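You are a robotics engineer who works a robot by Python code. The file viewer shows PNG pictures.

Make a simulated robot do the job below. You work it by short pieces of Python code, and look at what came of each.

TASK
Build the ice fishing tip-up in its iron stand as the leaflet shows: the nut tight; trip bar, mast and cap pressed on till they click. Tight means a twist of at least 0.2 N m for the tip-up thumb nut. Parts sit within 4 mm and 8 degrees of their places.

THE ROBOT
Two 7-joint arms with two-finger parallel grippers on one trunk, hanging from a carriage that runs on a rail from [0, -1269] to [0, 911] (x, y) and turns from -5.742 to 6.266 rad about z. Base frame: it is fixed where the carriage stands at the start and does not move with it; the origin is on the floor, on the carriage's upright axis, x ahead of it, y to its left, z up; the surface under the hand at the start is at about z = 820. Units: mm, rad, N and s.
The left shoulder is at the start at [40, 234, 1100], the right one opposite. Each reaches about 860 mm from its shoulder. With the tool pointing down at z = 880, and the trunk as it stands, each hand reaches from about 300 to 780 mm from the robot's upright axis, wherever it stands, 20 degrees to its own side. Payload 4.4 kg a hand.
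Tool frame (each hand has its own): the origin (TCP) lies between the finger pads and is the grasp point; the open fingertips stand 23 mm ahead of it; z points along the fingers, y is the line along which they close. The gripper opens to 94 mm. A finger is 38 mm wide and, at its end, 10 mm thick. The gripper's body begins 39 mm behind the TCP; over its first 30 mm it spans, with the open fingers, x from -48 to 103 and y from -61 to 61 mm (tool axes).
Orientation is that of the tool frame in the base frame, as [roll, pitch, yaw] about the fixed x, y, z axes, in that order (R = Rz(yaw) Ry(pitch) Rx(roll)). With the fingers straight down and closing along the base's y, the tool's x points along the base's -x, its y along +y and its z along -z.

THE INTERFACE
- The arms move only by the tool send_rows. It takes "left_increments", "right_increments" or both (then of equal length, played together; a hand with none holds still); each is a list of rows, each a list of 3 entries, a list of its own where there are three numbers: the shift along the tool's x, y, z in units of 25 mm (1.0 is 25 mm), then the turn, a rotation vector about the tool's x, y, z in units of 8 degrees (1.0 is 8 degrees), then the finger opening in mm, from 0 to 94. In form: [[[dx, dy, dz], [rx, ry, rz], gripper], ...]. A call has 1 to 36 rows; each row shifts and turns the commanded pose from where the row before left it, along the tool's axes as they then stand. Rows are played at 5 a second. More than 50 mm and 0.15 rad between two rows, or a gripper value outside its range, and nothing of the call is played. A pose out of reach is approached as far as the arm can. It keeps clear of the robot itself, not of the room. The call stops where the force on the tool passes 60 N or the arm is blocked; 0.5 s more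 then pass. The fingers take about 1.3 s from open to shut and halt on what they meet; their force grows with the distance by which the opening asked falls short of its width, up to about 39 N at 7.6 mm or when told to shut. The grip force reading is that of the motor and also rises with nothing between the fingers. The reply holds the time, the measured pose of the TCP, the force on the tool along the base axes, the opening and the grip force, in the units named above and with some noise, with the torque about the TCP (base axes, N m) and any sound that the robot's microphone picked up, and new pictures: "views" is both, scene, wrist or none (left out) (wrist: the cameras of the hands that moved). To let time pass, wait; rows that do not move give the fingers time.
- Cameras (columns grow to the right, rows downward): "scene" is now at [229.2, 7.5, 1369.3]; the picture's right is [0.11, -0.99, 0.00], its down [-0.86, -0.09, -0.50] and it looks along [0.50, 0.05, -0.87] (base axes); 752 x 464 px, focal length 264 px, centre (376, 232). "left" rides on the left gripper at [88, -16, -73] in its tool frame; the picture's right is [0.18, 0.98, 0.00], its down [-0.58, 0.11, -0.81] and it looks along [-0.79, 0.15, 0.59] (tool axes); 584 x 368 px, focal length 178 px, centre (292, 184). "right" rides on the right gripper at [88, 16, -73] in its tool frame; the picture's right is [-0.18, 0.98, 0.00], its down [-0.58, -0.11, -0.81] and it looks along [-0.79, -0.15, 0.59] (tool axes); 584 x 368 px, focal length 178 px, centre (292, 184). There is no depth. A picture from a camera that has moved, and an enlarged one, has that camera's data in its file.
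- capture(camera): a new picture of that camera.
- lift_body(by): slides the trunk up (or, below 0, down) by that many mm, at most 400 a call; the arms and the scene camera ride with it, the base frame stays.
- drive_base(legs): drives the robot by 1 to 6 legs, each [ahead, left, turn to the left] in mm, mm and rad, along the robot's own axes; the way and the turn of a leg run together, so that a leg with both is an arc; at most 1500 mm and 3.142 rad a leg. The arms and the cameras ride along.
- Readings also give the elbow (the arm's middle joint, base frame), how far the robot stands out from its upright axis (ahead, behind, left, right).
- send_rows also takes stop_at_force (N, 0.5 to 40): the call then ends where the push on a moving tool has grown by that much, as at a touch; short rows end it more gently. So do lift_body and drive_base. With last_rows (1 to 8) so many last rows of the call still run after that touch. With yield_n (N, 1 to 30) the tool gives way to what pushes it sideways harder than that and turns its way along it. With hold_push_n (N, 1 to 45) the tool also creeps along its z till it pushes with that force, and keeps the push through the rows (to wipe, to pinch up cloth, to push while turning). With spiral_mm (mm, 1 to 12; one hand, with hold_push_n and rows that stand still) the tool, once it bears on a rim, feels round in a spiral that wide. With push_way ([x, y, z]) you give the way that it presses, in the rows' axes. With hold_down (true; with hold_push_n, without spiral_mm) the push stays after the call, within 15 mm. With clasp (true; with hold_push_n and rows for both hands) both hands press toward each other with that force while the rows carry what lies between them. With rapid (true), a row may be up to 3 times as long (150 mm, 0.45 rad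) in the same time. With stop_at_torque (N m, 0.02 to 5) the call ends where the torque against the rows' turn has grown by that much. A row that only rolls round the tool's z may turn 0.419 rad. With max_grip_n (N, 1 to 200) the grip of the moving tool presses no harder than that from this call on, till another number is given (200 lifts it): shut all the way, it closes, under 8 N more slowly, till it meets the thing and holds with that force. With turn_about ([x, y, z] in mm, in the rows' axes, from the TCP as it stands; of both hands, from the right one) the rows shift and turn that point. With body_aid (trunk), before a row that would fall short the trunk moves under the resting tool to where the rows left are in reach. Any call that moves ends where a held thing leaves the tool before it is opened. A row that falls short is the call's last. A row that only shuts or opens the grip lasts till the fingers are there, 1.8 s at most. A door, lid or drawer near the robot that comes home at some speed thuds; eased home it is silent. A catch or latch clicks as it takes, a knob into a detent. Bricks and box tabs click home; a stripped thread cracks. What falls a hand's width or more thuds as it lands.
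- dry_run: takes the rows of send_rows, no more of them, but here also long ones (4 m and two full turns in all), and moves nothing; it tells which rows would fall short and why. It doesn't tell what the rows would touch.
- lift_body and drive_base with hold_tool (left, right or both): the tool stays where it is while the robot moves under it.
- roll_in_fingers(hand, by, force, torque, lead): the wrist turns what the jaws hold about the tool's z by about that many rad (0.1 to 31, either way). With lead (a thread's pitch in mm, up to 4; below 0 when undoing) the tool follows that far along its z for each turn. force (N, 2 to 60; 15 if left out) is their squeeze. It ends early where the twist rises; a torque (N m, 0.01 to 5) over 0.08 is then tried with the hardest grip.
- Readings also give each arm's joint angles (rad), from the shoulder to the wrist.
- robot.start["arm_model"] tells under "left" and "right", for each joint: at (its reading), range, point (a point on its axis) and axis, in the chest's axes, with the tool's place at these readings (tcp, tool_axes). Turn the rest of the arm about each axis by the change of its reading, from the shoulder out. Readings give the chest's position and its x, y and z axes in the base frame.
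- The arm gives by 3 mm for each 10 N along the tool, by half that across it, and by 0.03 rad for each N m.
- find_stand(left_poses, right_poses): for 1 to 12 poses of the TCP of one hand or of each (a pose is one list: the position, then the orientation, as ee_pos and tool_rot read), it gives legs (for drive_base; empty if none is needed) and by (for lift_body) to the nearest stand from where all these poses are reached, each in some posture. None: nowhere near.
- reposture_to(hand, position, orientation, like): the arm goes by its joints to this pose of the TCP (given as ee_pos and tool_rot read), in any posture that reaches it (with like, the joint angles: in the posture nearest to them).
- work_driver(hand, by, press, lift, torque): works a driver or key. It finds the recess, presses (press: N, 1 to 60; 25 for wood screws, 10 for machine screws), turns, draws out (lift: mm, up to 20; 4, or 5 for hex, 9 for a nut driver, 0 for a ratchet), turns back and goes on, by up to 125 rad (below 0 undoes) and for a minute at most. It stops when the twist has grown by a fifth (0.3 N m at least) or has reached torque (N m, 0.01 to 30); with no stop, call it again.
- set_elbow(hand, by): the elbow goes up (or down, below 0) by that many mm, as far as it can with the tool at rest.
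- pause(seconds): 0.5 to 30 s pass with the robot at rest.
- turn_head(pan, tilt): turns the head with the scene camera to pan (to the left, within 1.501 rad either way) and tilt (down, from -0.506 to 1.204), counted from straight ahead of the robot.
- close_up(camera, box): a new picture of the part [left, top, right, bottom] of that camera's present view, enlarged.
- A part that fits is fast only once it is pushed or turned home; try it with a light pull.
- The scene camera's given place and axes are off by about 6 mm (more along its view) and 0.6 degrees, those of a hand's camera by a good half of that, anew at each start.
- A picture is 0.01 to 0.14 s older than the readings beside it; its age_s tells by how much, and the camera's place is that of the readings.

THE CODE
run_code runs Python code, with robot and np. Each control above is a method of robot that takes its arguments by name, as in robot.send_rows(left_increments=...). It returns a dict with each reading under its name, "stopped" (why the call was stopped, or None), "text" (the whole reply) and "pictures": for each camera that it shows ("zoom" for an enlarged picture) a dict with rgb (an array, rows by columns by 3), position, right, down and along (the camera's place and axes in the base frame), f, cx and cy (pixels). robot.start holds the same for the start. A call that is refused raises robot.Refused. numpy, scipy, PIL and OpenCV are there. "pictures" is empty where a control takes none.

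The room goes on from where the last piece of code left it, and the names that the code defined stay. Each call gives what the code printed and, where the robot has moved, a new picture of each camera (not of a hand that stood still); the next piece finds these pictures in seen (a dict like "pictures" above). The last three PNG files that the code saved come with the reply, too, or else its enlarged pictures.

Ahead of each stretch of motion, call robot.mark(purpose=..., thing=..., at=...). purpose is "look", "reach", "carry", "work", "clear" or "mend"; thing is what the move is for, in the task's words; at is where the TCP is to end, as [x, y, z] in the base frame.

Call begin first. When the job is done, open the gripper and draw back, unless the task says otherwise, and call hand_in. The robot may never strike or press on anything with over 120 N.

Request:
begin()

```text
The code runs in /workdir/runs/start0.
time: 0.0
left_ee_pos: [566.3, 194.1, 1145.7]
left_tool_rot: [-3.141, 0.001, 3.141]
left_ft_force: [-0.1, 0.3, -0.5]
left_moment: [-0.01, 0.04, 0.0]
left_gripper_width: 93.9
left_grip_force: 0.1
left_joint angles: [1.738, 0.567, -1.234, 1.449, 1.67, -2.011, 0.929]
left_elbow: [365.8, 411.1, 1165.8]
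right_ee_pos: [523.7, -255.3, 1144.9]
right_tool_rot: [-3.141, 0.002, -3.141]
right_ft_force: [0.7, 1.1, 0.1]
right_moment: [0.02, -0.02, -0.05]
right_gripper_width: 94.0
right_grip_force: 0.0
right_joint angles: [1.759, 0.763, -1.248, 1.634, 1.751, -2.011, 0.932]
right_elbow: [323.7, -468.5, 1161.6]
trunk travel left (down, up): [-317.0, 453.0]
robot x, y, heading: [-0.3, -1.2, -0.004]
stands out: [621.0, 94.0, 491.0, 551.0]
chest position: [0.2, -0.1, 1099.8]
chest axes: [[1.0, 0.0, 0.0], [0.0, 1.0, 0.0], [0.0, 0.0, 1.0]]
head pan, tilt: [0.108, 1.047]
at 0 s; pictures: scene, right, left
```

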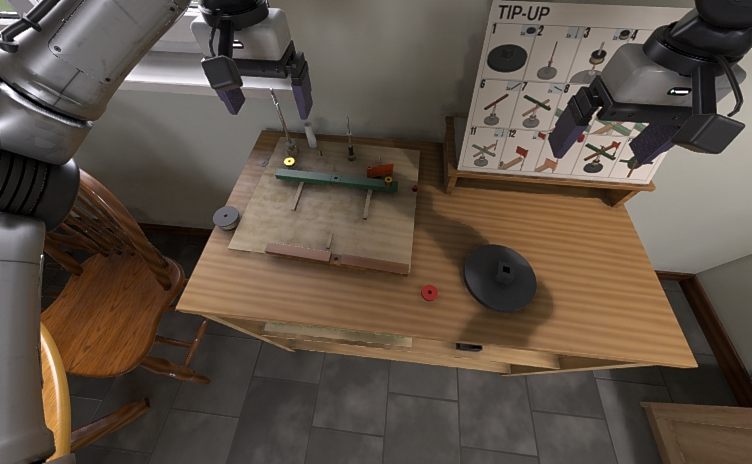

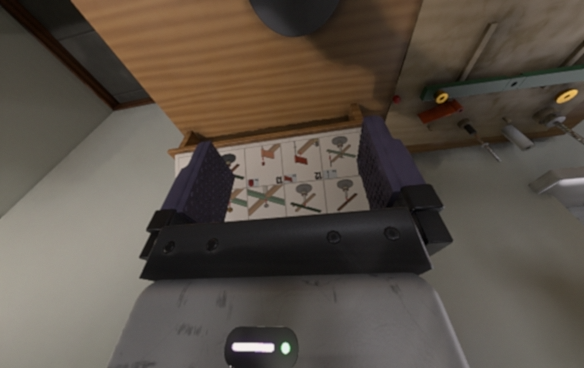

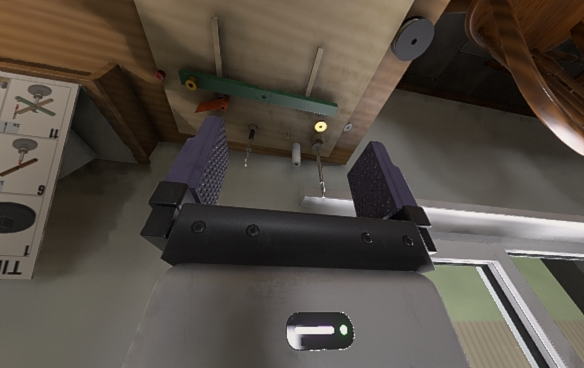

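```python
from PIL import Image
def save(p,name):
    Image.fromarray(np.asarray(p['rgb']).astype(np.uint8)).save(name)
def zoom(cam,box,name=None):
    r=robot.close_up(camera=cam,box=box)
    p=r['pictures']['zoom']
    if name: save(p,name)
    return p
z1=zoom('scene',[450,0,690,190],'a.png')
z2=zoom('scene',[200,80,440,290],'b.png')
z3=zoom('right',[170,120,400,230],'c.png')
print(z1['rgb'].shape,{k:v for k,v in z1.items() if k!='rgb'})
print(robot.start.keys())
print(robot.start['arm_model'])
```

```text
(464, 752, 3) {'position': array([ 229.2,    7.5, 1369.3]), 'right': array([ 0.1083, -0.9941,  0.    ]), 'down': array([-0.8612, -0.0938, -0.4995]), 'along': array([ 0.4966,  0.0541, -0.8663]), 'f': 644.2, 'cx': -97.8, 'cy': 566.6, 'age_s': 0.038}
dict_keys(['stopped', 'text', 'time', 'left_ee_pos', 'left_tool_rot', 'left_ft_force', 'left_moment', 'left_gripper_width', 'left_grip_force', 'left_joint angles', 'left_elbow', 'right_ee_pos', 'right_tool_rot', 'right_ft_force', 'right_moment', 'right_gripper_width', 'right_grip_force', 'right_joint angles', 'right_elbow', 'trunk travel left (down, up)', 'robot x, y, heading', 'stands out', 'chest position', 'chest axes', 'head pan, tilt', 'pictures', 'arm_model'])
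{'left': {'at': [1.73852, 0.56653, -1.23325, 1.44845, 1.66993, -2.0101, 0.92834], 'range': [[-1.15192, 2.96706], [-0.40143, 2.56563], [-2.56563, 2.56563], [0.03491, 2.51327], [-2.86234, 2.86234], [-2.00713, 2.00713], [-3.00197, 3.00197]], 'point': [[40.0, 161.4, 0.0], [40.0, 234.3, 0.0], [133.5, 294.7, 15.8], [365.4, 410.5, 65.6], [446.0, 354.7, 112.7], [566.1, 194.3, 206.9], [566.1, 194.3, 151.9]], 'axis': [[0.0, -1.0, 0.0], [-0.167, 0.0, 0.986], [-0.8319, -0.5367, -0.1409], [0.3328, -0.2795, -0.9006], [-0.5423, 0.7246, -0.4253], [-0.8006, -0.5992, -0.0001], [0.0, -0.0001, 1.0]], 'slides': [False, False, False, False, False, False, False], 'tcp': [566.1, 194.3, 44.9], 'tool_axes': [[-1.0, -0.0001, 0.0], [-0.0001, 1.0, 0.0001], [0.0, 0.0001, -1.0]]}, 'right': {'at': [1.75877, 0.76323, -1.24791, 1.63363, 1.75004, -2.0101, 0.93201], 'range': [[-1.15192, 2.96706], [-0.40143, 2.56563], [-2.56563, 2.56563], [0.03491, 2.51327], [-2.86234, 2.86234], [-2.00713, 2.00713], [-3.00197, 3.00197]], 'point': [[40.0, -161.4, 0.0], [40.0, -234.4, 0.0], [119.8, -312.0, 15.2], [324.1, -471.8, 64.2], [403.6, -416.3, 113.5], [522.9, -255.3, 207.6], [522.9, -255.3, 152.6]], 'axis': [[0.0, -1.0, 0.0], [0.1869, 0.0, -0.9824], [0.7099, -0.6912, 0.1351], [-0.3928, -0.2293, 0.8906], [0.539, 0.7273, 0.4249], [0.8032, -0.5957, 0.0007], [0.0004, -0.0007, -1.0]], 'slides': [False, False, False, False, False, False, False], 'tcp': [522.9, -255.4, 45.6], 'tool_axes': [[-1.0, -0.0006, -0.0004], [-0.0006, 1.0, -0.0007], [0.0004, -0.0007, -1.0]]}}
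at 0 s; pictures: a.png, b.png, c.png
```

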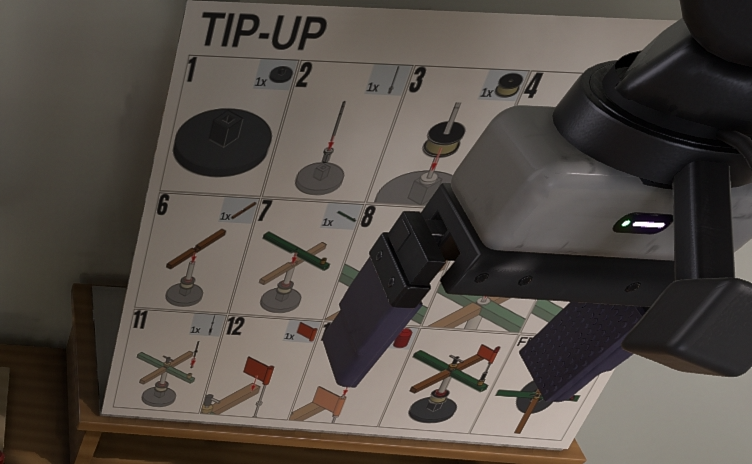

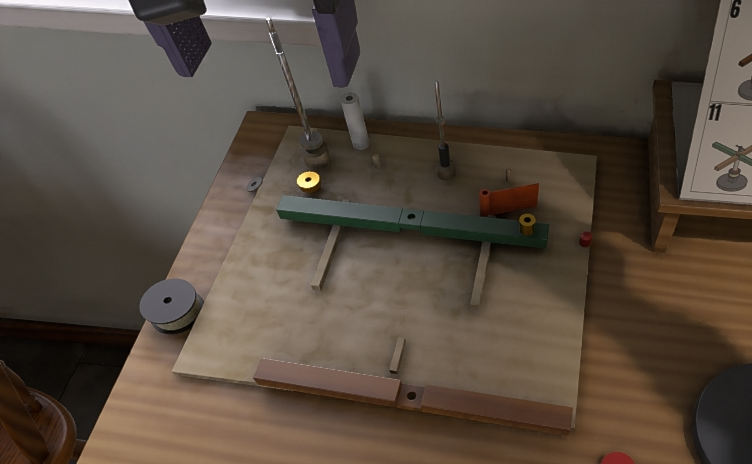

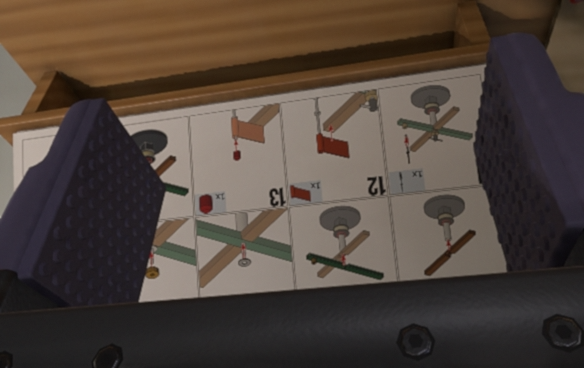

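```python
z1=zoom('scene',[470,15,610,100],'a.png')
z2=zoom('scene',[455,80,610,180],'b.png')
z3=zoom('scene',[560,110,680,190],'c.png')
```

```text
at 0 s; pictures: a.png, b.png, c.png
```

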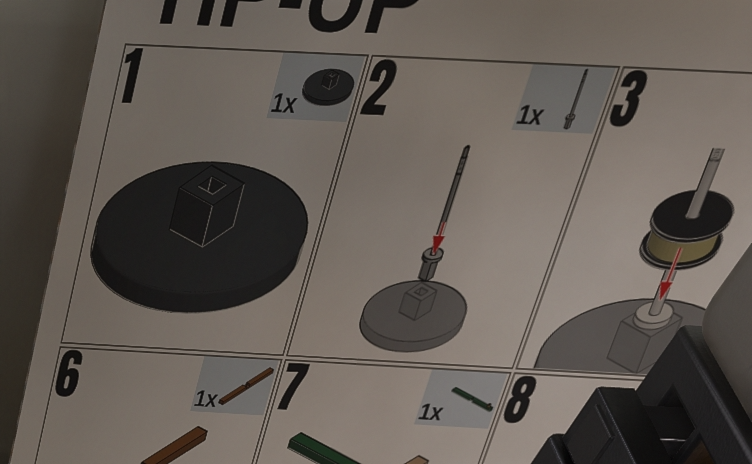

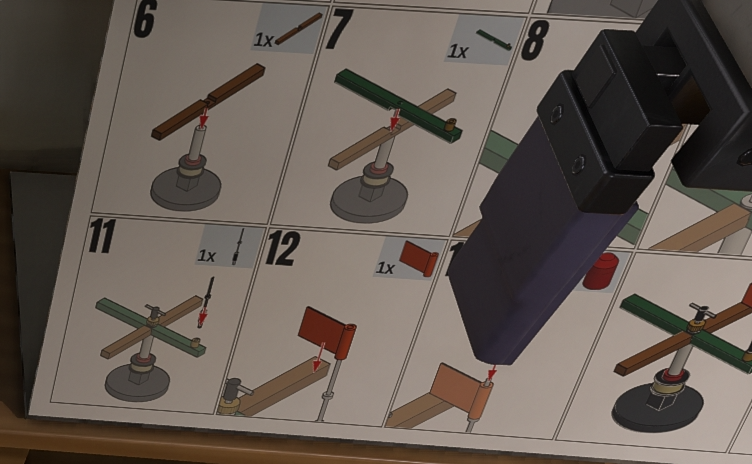

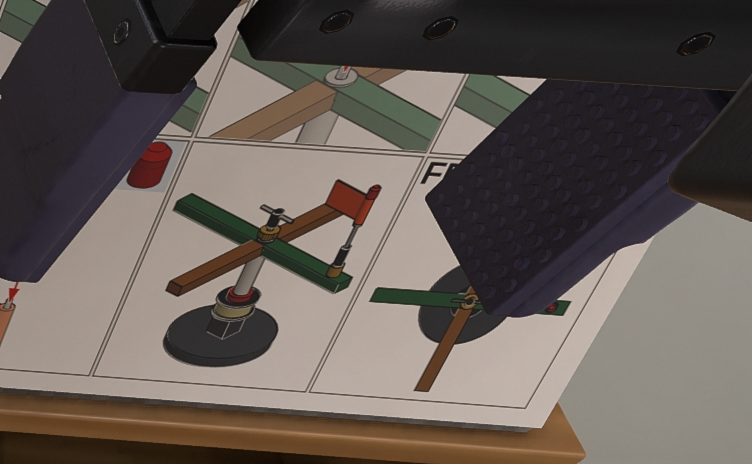

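```python
z1=zoom('scene',[240,85,380,185],'a.png')
z2=zoom('scene',[325,110,450,200],'b.png')
z3=zoom('scene',[410,230,550,320],'c.png')
```

```text
at 0 s; pictures: a.png, b.png, c.png
```

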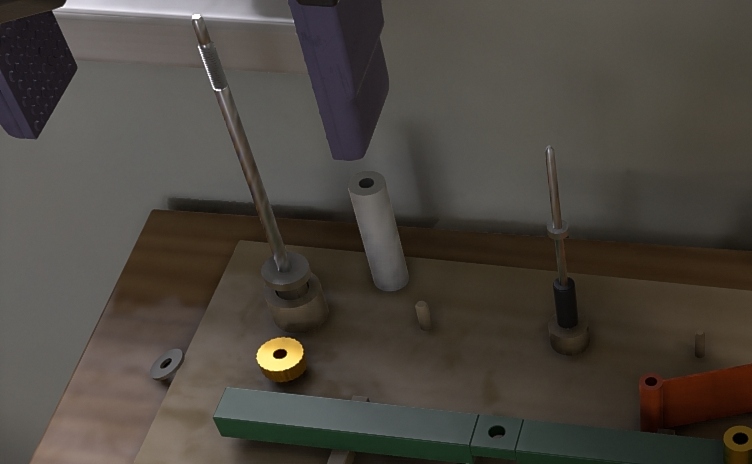

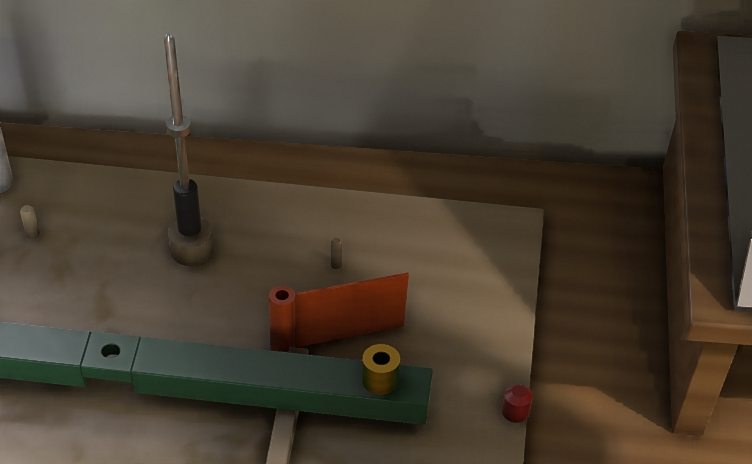

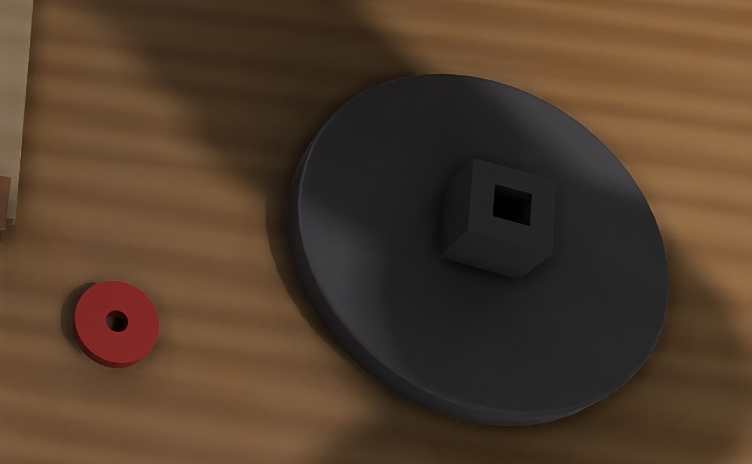

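```python
z1=zoom('left',[220,80,380,200],'a.png')
z2=zoom('left',[130,0,450,200],'b.png')
z3=zoom('scene',[170,150,440,320],'c.png')
```

```text
at 0 s; pictures: a.png, b.png, c.png
```

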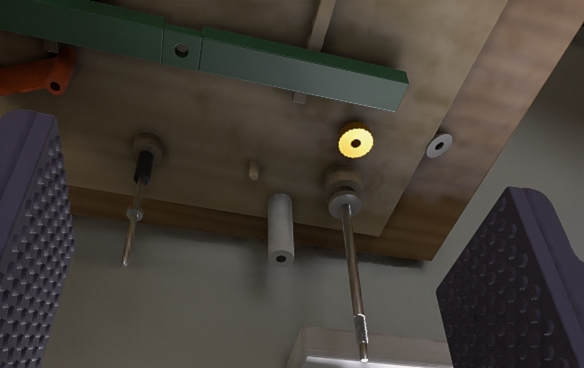

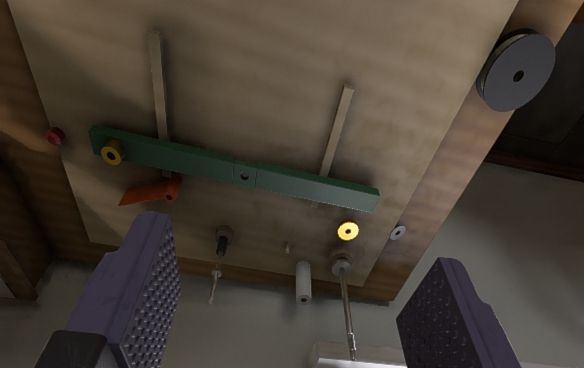

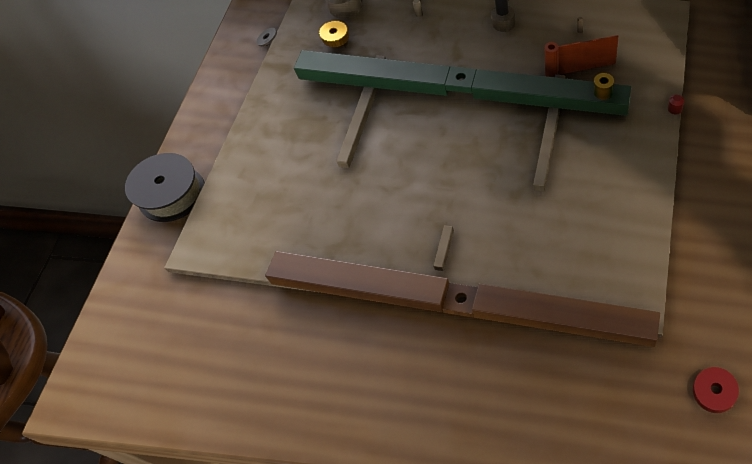

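```python
z1=zoom('scene',[420,315,520,375],'a.png')
z2=zoom('scene',[420,170,720,380],'b.png')
z3=zoom('scene',[170,260,440,400],'c.png')
```

```text
at 0 s; pictures: a.png, b.png, c.png
```

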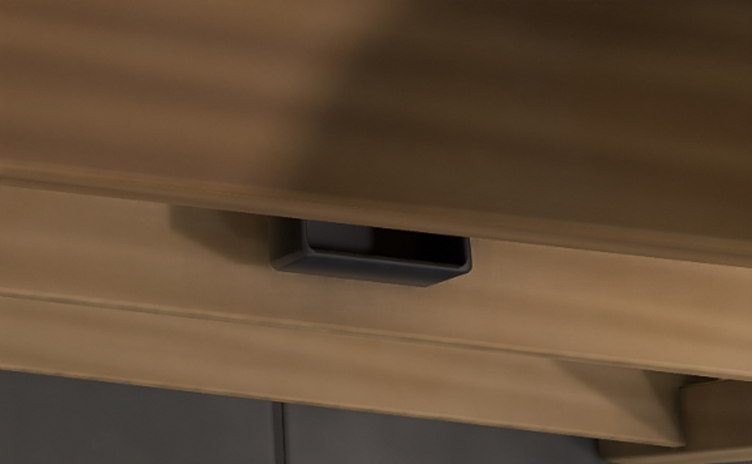

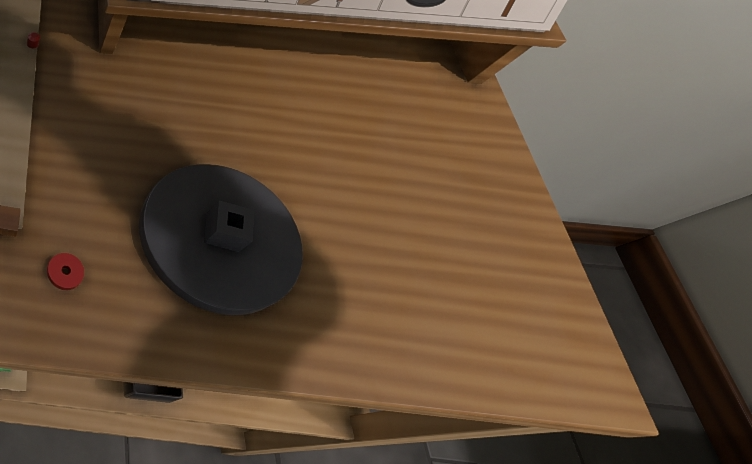

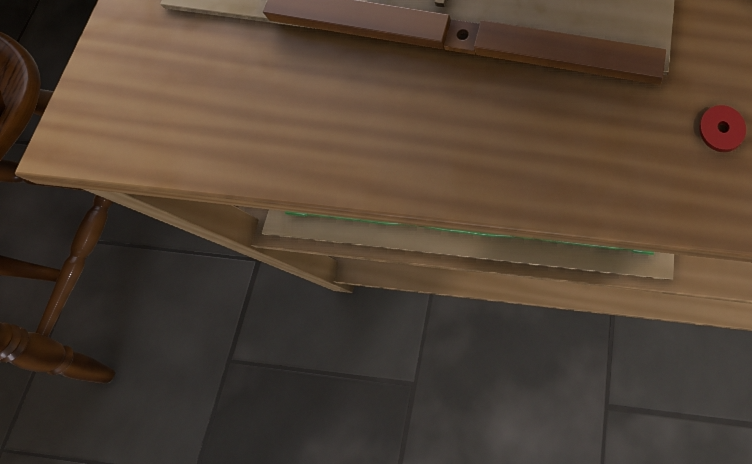

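```python
z1=zoom('scene',[295,222,375,272],'a.png')
z2=zoom('scene',[250,130,340,185],'b.png')
z3=zoom('right',[400,0,584,170],'c.png')
```

```text
at 0 s; pictures: a.png, b.png, c.png
```

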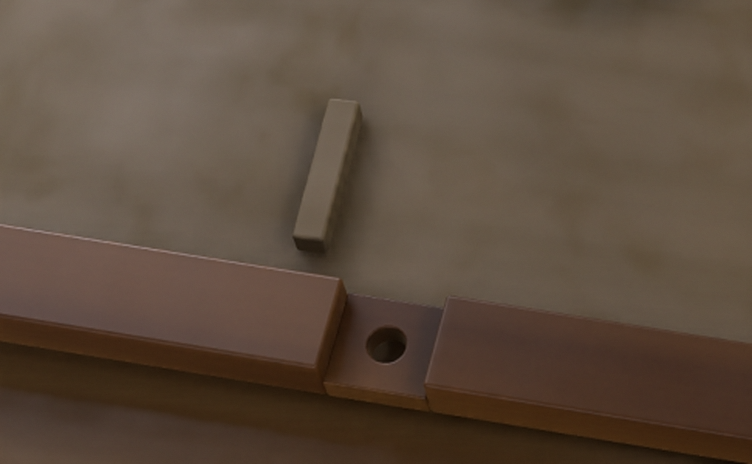

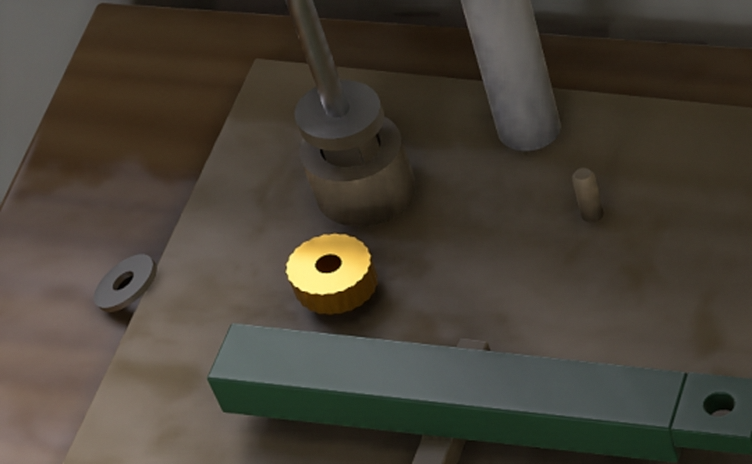

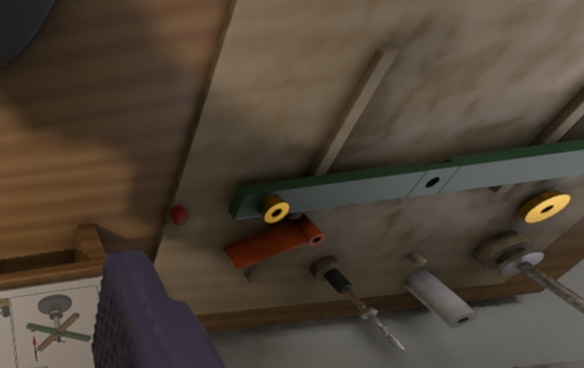

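```python
z1=zoom('scene',[250,300,430,380],'a.png')
z2=zoom('scene',[400,100,560,220],'b.png')
z3=zoom('right',[100,0,440,170],'c.png')
```

```text
at 0 s; pictures: a.png, b.png, c.png
```

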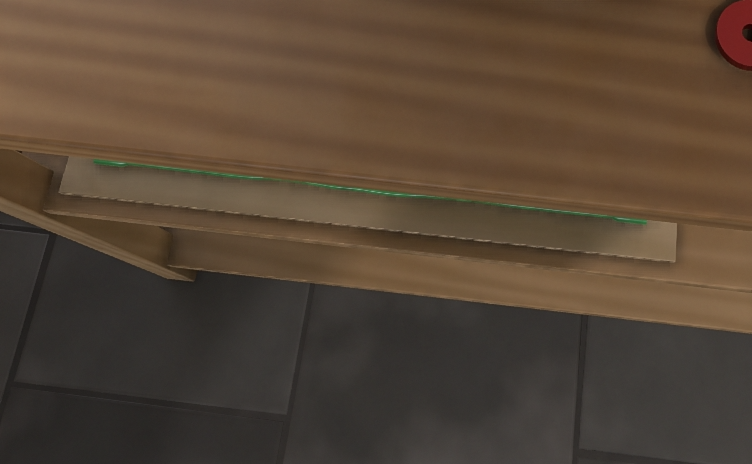

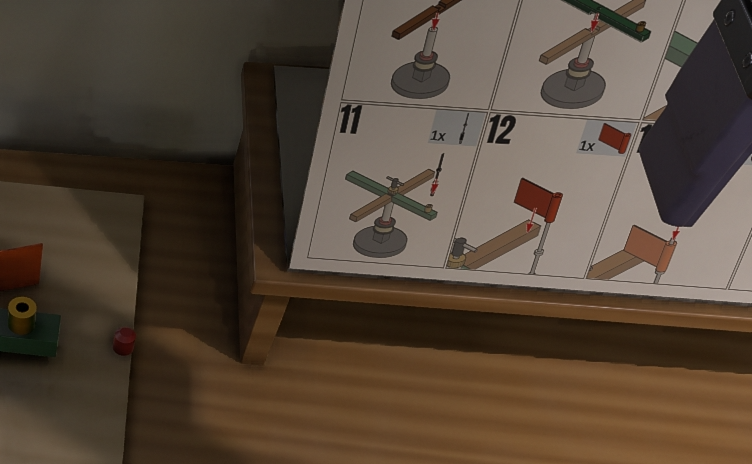

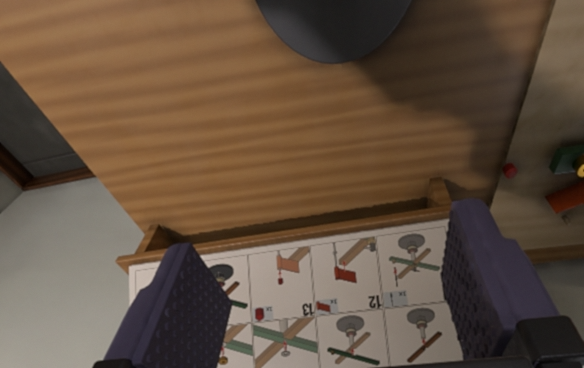

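```python
z1=zoom('scene',[600,370,752,464],'a.png')
z2=zoom('scene',[100,0,340,150],'b.png')
z3=zoom('left',[0,40,200,290],'c.png')
```

```text
at 0 s; pictures: a.png, b.png, c.png
```

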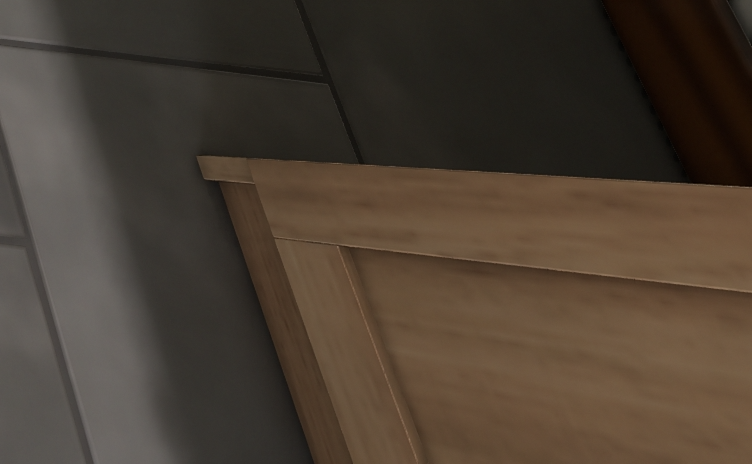

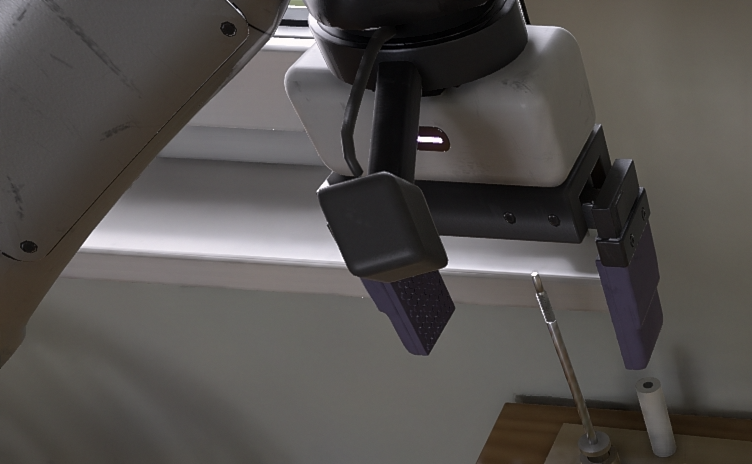

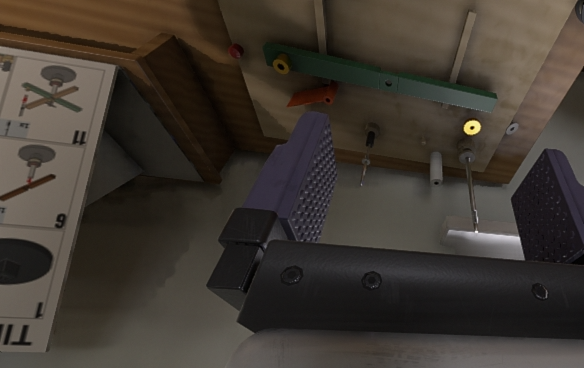

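```python
from scipy.spatial.transform import Rotation as Rot
np.set_printoptions(precision=2,suppress=True,linewidth=160)
def ray(p,u,v):
    d=np.array(p['along'])+(u-p['cx'])/p['f']*np.array(p['right'])+(v-p['cy'])/p['f']*np.array(p['down'])
    return np.array(p['position'],float),d/np.linalg.norm(d)
def onz(p,u,v,z):
    o,d=ray(p,u,v); return o+d*(z-o[2])/d[2]
def proj(p,X):
    d=np.array(X,float)-np.array(p['position'])
    a=d@np.array(p['along'])
    return np.stack([p['cx']+p['f']*(d@np.array(p['right']))/a,p['cy']+p['f']*(d@np.array(p['down']))/a],-1)
def tri(*obs):
    A=np.zeros((3,3));b=np.zeros(3);rs=[]
    for p,u,v in obs:
        o,d=ray(p,u,v);M=np.eye(3)-np.outer(d,d);A+=M;b+=M@o;rs.append((o,M))
    X=np.linalg.solve(A,b)
    return X,np.array([np.linalg.norm(M@(X-o)) for o,M in rs])
S0=robot.start['pictures']['scene'];L0=robot.start['pictures']['left'];R0=robot.start['pictures']['right']
sa=zoom('scene',[240,85,380,185]); sb=zoom('scene',[325,110,450,200]); sc=zoom('scene',[410,230,550,320]); sd=zoom('scene',[170,150,440,320])
la=zoom('left',[220,80,380,200]); lb=zoom('left',[130,0,450,200]); ra=zoom('right',[400,0,584,170])
print('nut top',tri((sa,280,354),(la,356,143),(ra,546,207)))
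print('green hole',tri((sa,497,431),(la,181,50),(ra,433,181)))
print('tube top',tri((sa,366,183),(la,281,258),(ra,462,320)))
print('spindle top',tri((sa,197,16),(la,364,359)))
print('mast top',tri((sa,550,147),(la,125,263),(ra,402,348)))
print('washer',tri((sa,167,363),(la,439,145)))
print('flag hole',tri((sa,651,381),(la,55,86),(ra,315,239)))
print('socket',tri((sb,381,358),(lb,110,155),(ra,276,212)))
print('cap',tri((sb,519,391),(lb,52,136),(ra,177,216)))
print('spool',tri((sd,159,180),(lb,518,76)))
print('peg1',tri((sa,421,304),(la,253,176)))
print('board corner far left',tri((sa,239,241),(la,381,235)))
print('table corner far left',tri((sa,153,210),(la,431,260)))
for n,(p,u,v,z) in dict(red=(sc,117,321,828),stand=(sc,512,205,865),brownhole=(sd,460,297,833),bl=(sd,272,265,842),br=(sd,660,323,842),tfl=(S0,176,308,820),tfr=(S0,697,366,820),riserl=(S0,447,193,820),riserr=(S0,614,207,820),bfl=(sd,165,268,826),bfr=(sd,664,333,826)).items():
    print(n,onz(p,u,v,z))
```

```text
nut top (array([734.97, 302.41, 836.4 ]), array([1.99, 1.07, 2.28]))
green hole (array([676.32, 158.11, 850.98]), array([1.74, 1.37, 2.03]))
tube top (array([821.27, 257.02, 894.14]), array([3.23, 1.87, 4.03]))
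spindle top (array([ 770.16,  299.96, 1021.54]), array([0.77, 0.77]))
mast top (array([778.  , 134.71, 958.03]), array([2.01, 1.34, 2.21]))
washer (array([734.52, 378.27, 819.11]), array([0.81, 0.81]))
flag hole (array([711.07,  75.09, 863.03]), array([2.48, 1.73, 2.04]))
socket (array([671.55,  21.91, 866.62]), array([2.6 , 1.88, 2.08]))
cap (array([681.31, -49.26, 834.6 ]), array([4.57, 3.01, 2.64]))
spool (array([539.21, 405.69, 837.44]), array([0.63, 0.63]))
peg1 (array([772.4 , 223.31, 847.76]), array([1.27, 1.27]))
board corner far left (array([848.43, 367.87, 816.46]), array([0.79, 0.79]))
table corner far left (array([884.88, 441.7 , 805.51]), array([1.6, 1.6]))
red [406.94 -86.33 828.  ]
stand [ 458.73 -234.85  865.  ]
brownhole [458.75 122.21 833.  ]
bl [466.38 278.49 842.  ]
br [449.97 -39.51 842.  ]
tfl [319.67 432.04 820.  ]
tfr [ 322.84 -582.59  820.  ]
riserl [ 681.88 -130.85  820.  ]
riserr [ 682.56 -551.81  820.  ]
bfl [461.09 375.32 826.  ]
bfr [448.44 -44.51 826.  ]
at 0 s; pictures: 030_zoom.png, 031_zoom.png, 032_zoom.png
```

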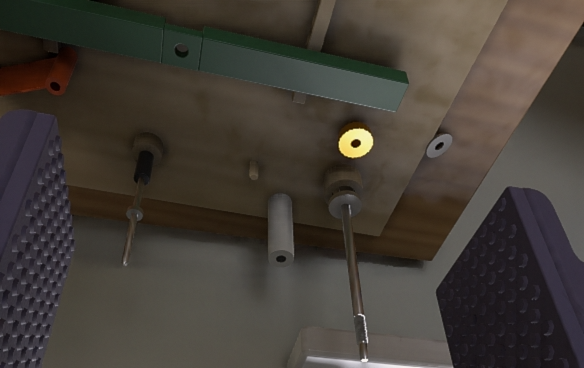

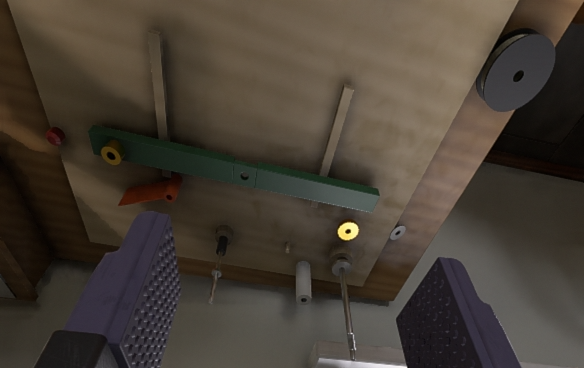

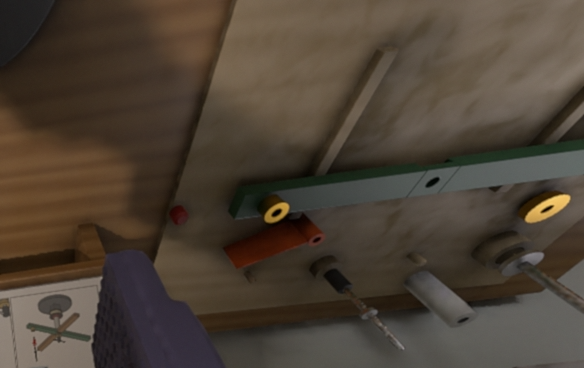

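```python
robot.mark(purpose='look',thing='trip bar',at=[523.7,-255.3,1144.9])
r=robot.turn_head(pan=-1.1,tilt=0.8)
S1=r['pictures']['scene']
print(r['text'])
print({k:v for k,v in S1.items() if k!='rgb'})
```

```text
time: 1.8
left_ee_pos: [566.3, 194.1, 1145.7]
left_tool_rot: [-3.141, 0.001, 3.141]
left_ft_force: [-0.1, -0.1, -0.2]
left_moment: [-0.02, 0.01, -0.02]
left_gripper_width: 93.9
left_grip_force: 0.0
left_joint angles: [1.738, 0.567, -1.234, 1.449, 1.67, -2.011, 0.929]
left_elbow: [365.8, 411.1, 1165.8]
right_ee_pos: [523.7, -255.3, 1144.9]
right_tool_rot: [-3.141, 0.002, -3.141]
right_ft_force: [-0.6, 0.2, -0.2]
right_moment: [-0.02, 0.01, -0.01]
right_gripper_width: 94.0
right_grip_force: 0.2
right_joint angles: [1.759, 0.763, -1.248, 1.634, 1.751, -2.011, 0.932]
right_elbow: [323.7, -468.5, 1161.6]
trunk travel left (down, up): [-317.0, 453.0]
robot x, y, heading: [-0.3, -1.2, -0.004]
stands out: [621.0, 94.0, 491.0, 551.0]
chest position: [0.2, -0.1, 1099.8]
chest axes: [[1.0, 0.0, 0.0], [0.0, 1.0, 0.0], [0.0, 0.0, 1.0]]
head pan, tilt: [-1.098, 0.799]
{'position': array([ 198.6,  -75.5, 1388.6]), 'right': array([-0.89, -0.46,  0.  ]), 'down': array([-0.33,  0.64, -0.7 ]), 'along': array([ 0.32, -0.62, -0.72]), 'f': 263.8, 'cx': 376.0, 'cy': 232.0, 'age_s': 0.042}
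at 2 s; pictures: scene
```

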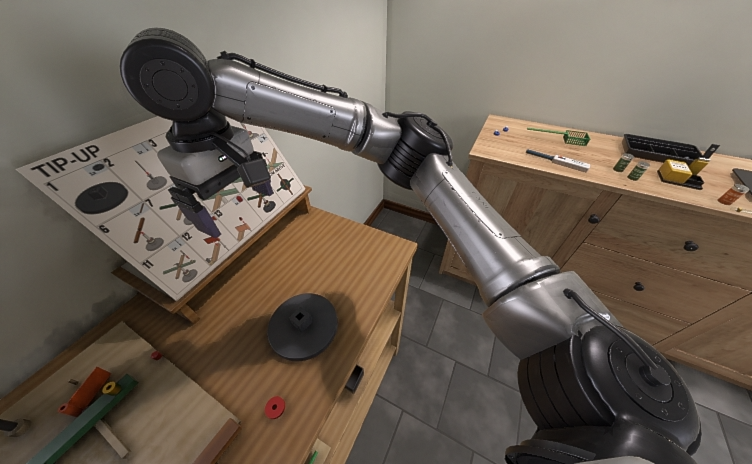

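```python
z1=zoom('scene',[470,100,630,200],'a.png')
z2=zoom('scene',[600,120,752,225],'b.png')
z3=zoom('scene',[290,340,420,464],'c.png')
```

```text
at 2 s; pictures: a.png, b.png, c.png
```

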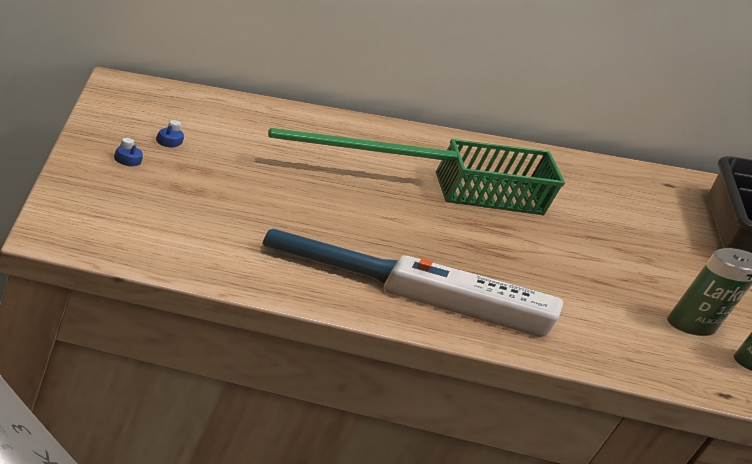

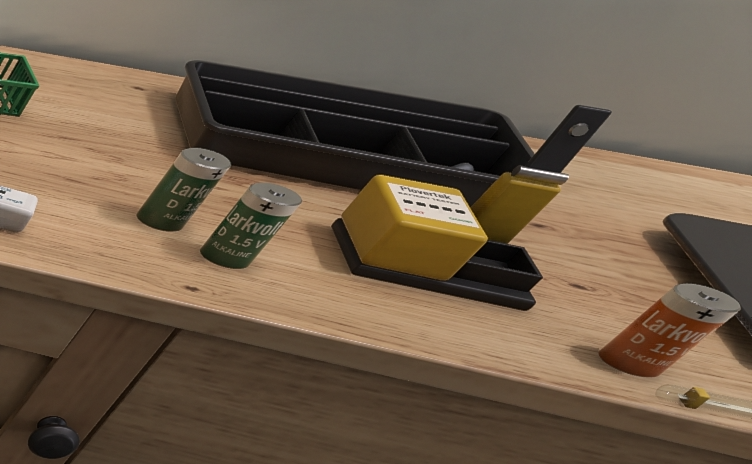

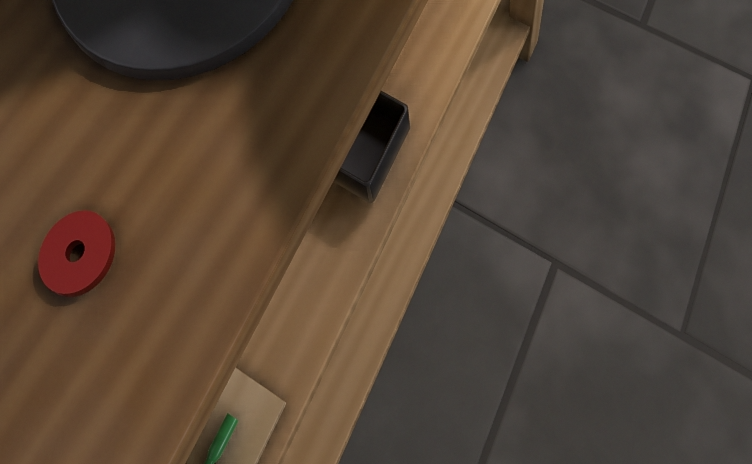

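```python
z1=zoom('scene',[660,135,715,170],'a.png')
z2=zoom('scene',[190,130,320,260],'b.png')
z3=zoom('scene',[0,320,200,464],'c.png')
```

```text
at 2 s; pictures: a.png, b.png, c.png
```

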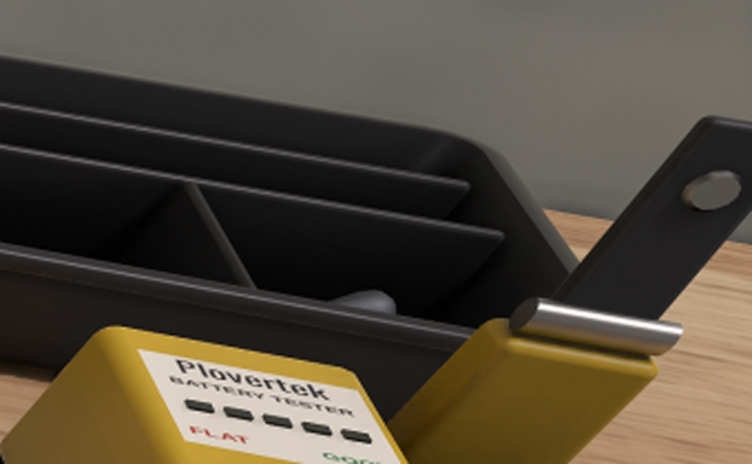

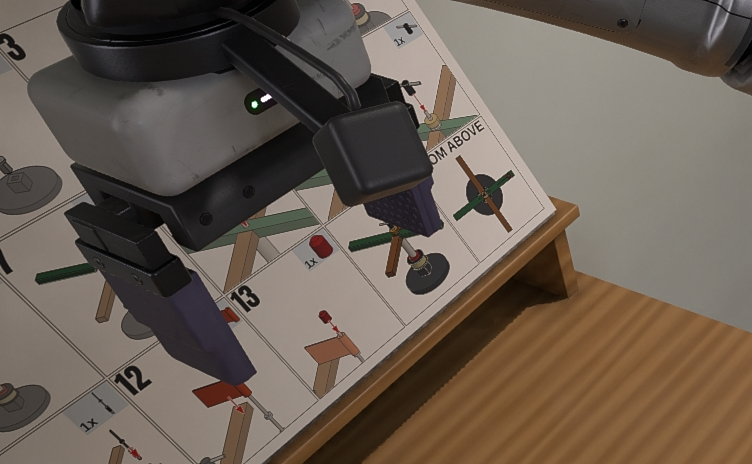

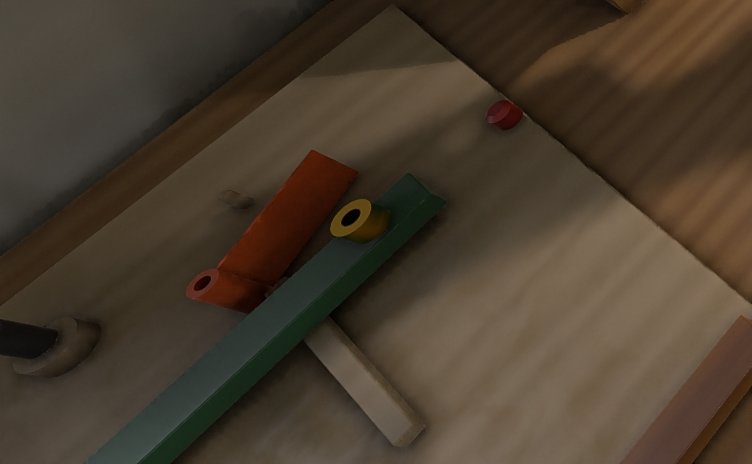

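```python
z1=zoom('scene',[245,125,300,175],'a.png')
z2=zoom('scene',[262,160,312,205],'b.png')
s1a=zoom('scene',[0,320,200,464]); s1b=zoom('scene',[250,285,350,370]); s1c=zoom('scene',[170,380,310,464])
r=robot.turn_head(pan=1.0,tilt=0.9)
S2=r['pictures']['scene']
print({k:v for k,v in S2.items() if k!='rgb'})
save(s1b,'c.png')
```

```text
{'position': array([ 202.7,   66.6, 1380.2]), 'right': array([ 0.84, -0.54,  0.  ]), 'down': array([-0.42, -0.66, -0.62]), 'along': array([ 0.33,  0.52, -0.78]), 'f': 263.8, 'cx': 376.0, 'cy': 232.0, 'age_s': 0.035}
at 4 s; pictures: scene, a.png, b.png, c.png
```

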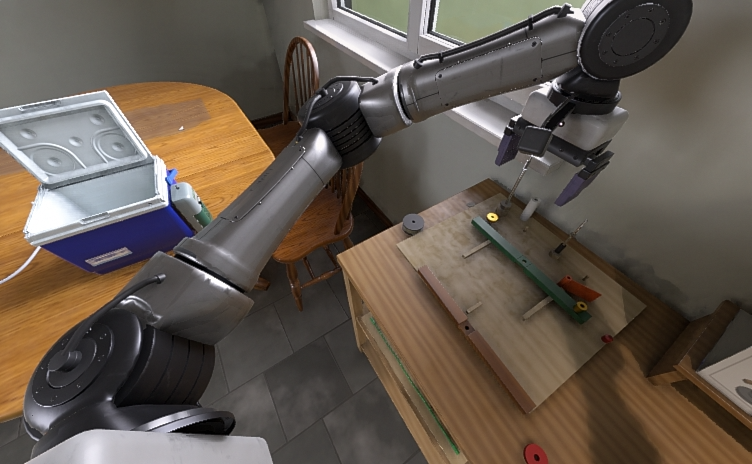

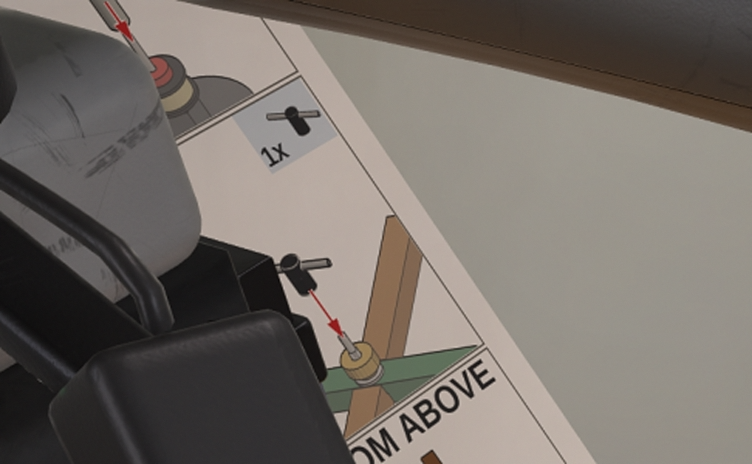

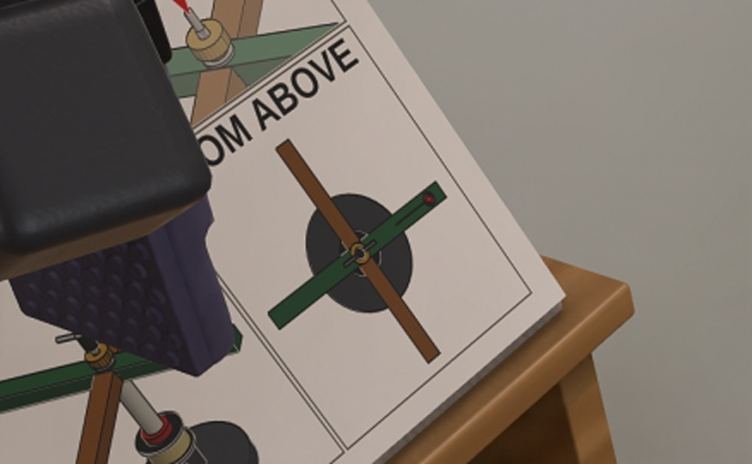

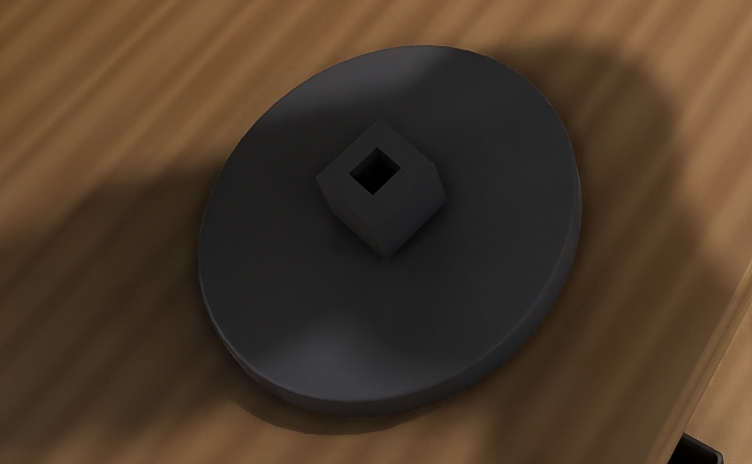

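```python
s2a=zoom('scene',[155,112,210,146],'a.png')
s2b=zoom('scene',[390,150,560,260],'b.png')
s2c=zoom('scene',[500,210,660,350],'c.png')
```

```text
at 4 s; pictures: a.png, b.png, c.png
```

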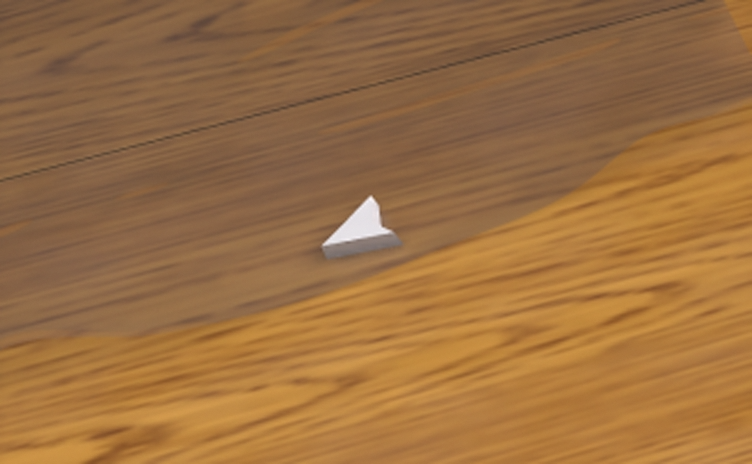

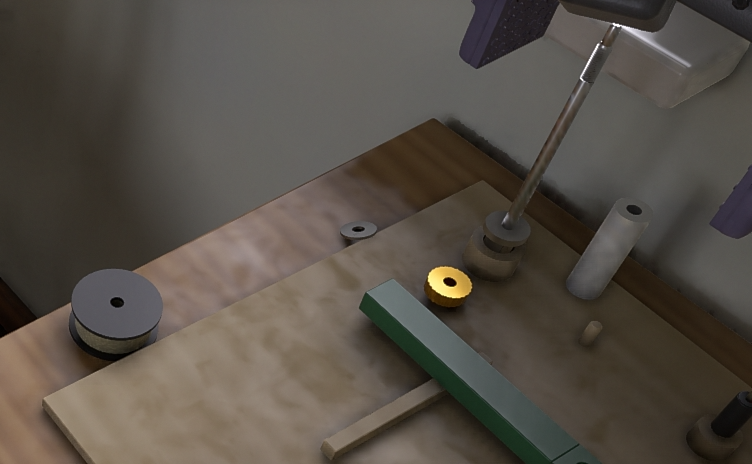

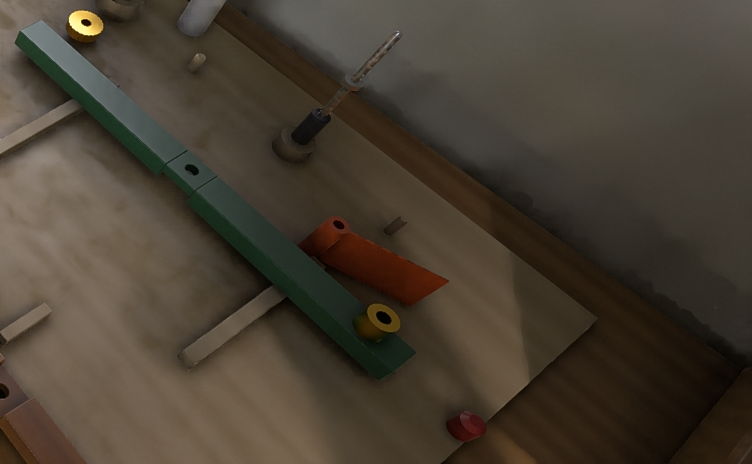

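```python
s2d=zoom('scene',[450,185,500,220],'a.png')
z=zoom('scene',[250,170,420,330],'b.png')
s2e=zoom('scene',[340,250,560,464],'c.png')
```

```text
at 4 s; pictures: a.png, b.png, c.png
```

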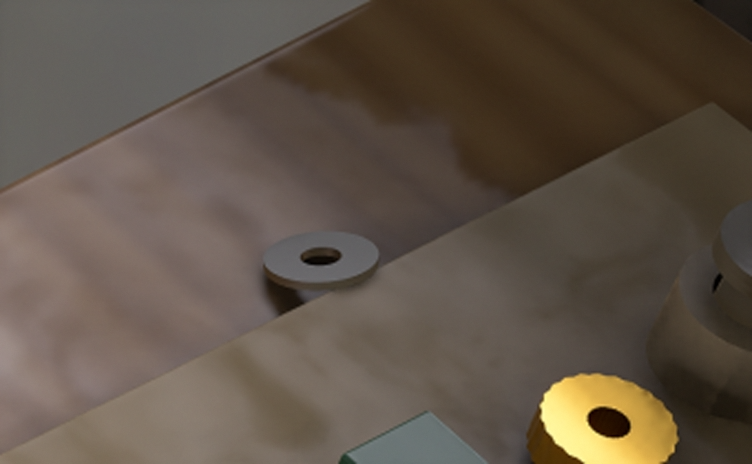

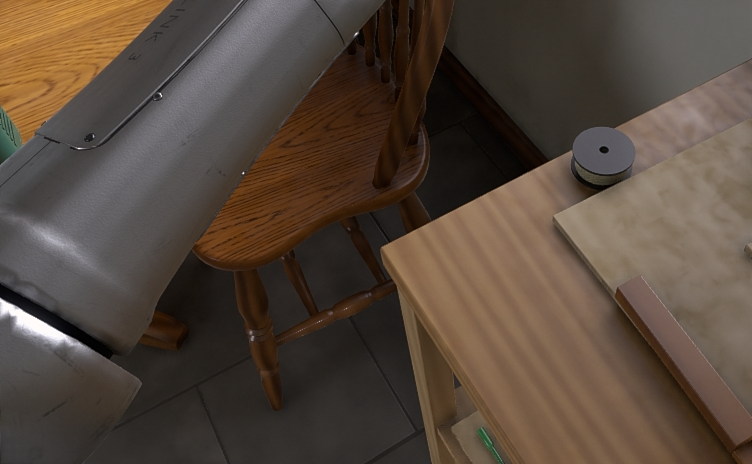

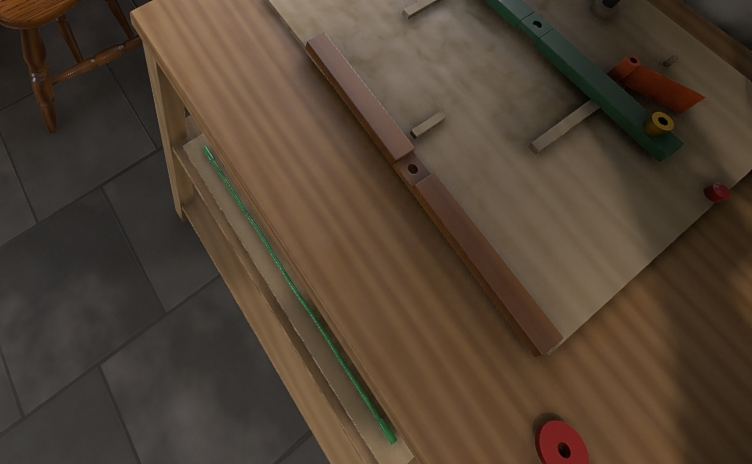

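```python
def bright(p,name,g=0.55):
    a=np.asarray(p['rgb']).astype(float)/255
    Image.fromarray((a**g*255).astype(np.uint8)).save(name)
z=zoom('scene',[620,280,752,440]);bright(z,'a.png')
z=zoom('left',[380,0,584,200]);bright(z,'b.png')
z=zoom('scene',[0,70,280,290],'c.png')
```

```text
at 4 s; pictures: a.png, b.png, c.png
```

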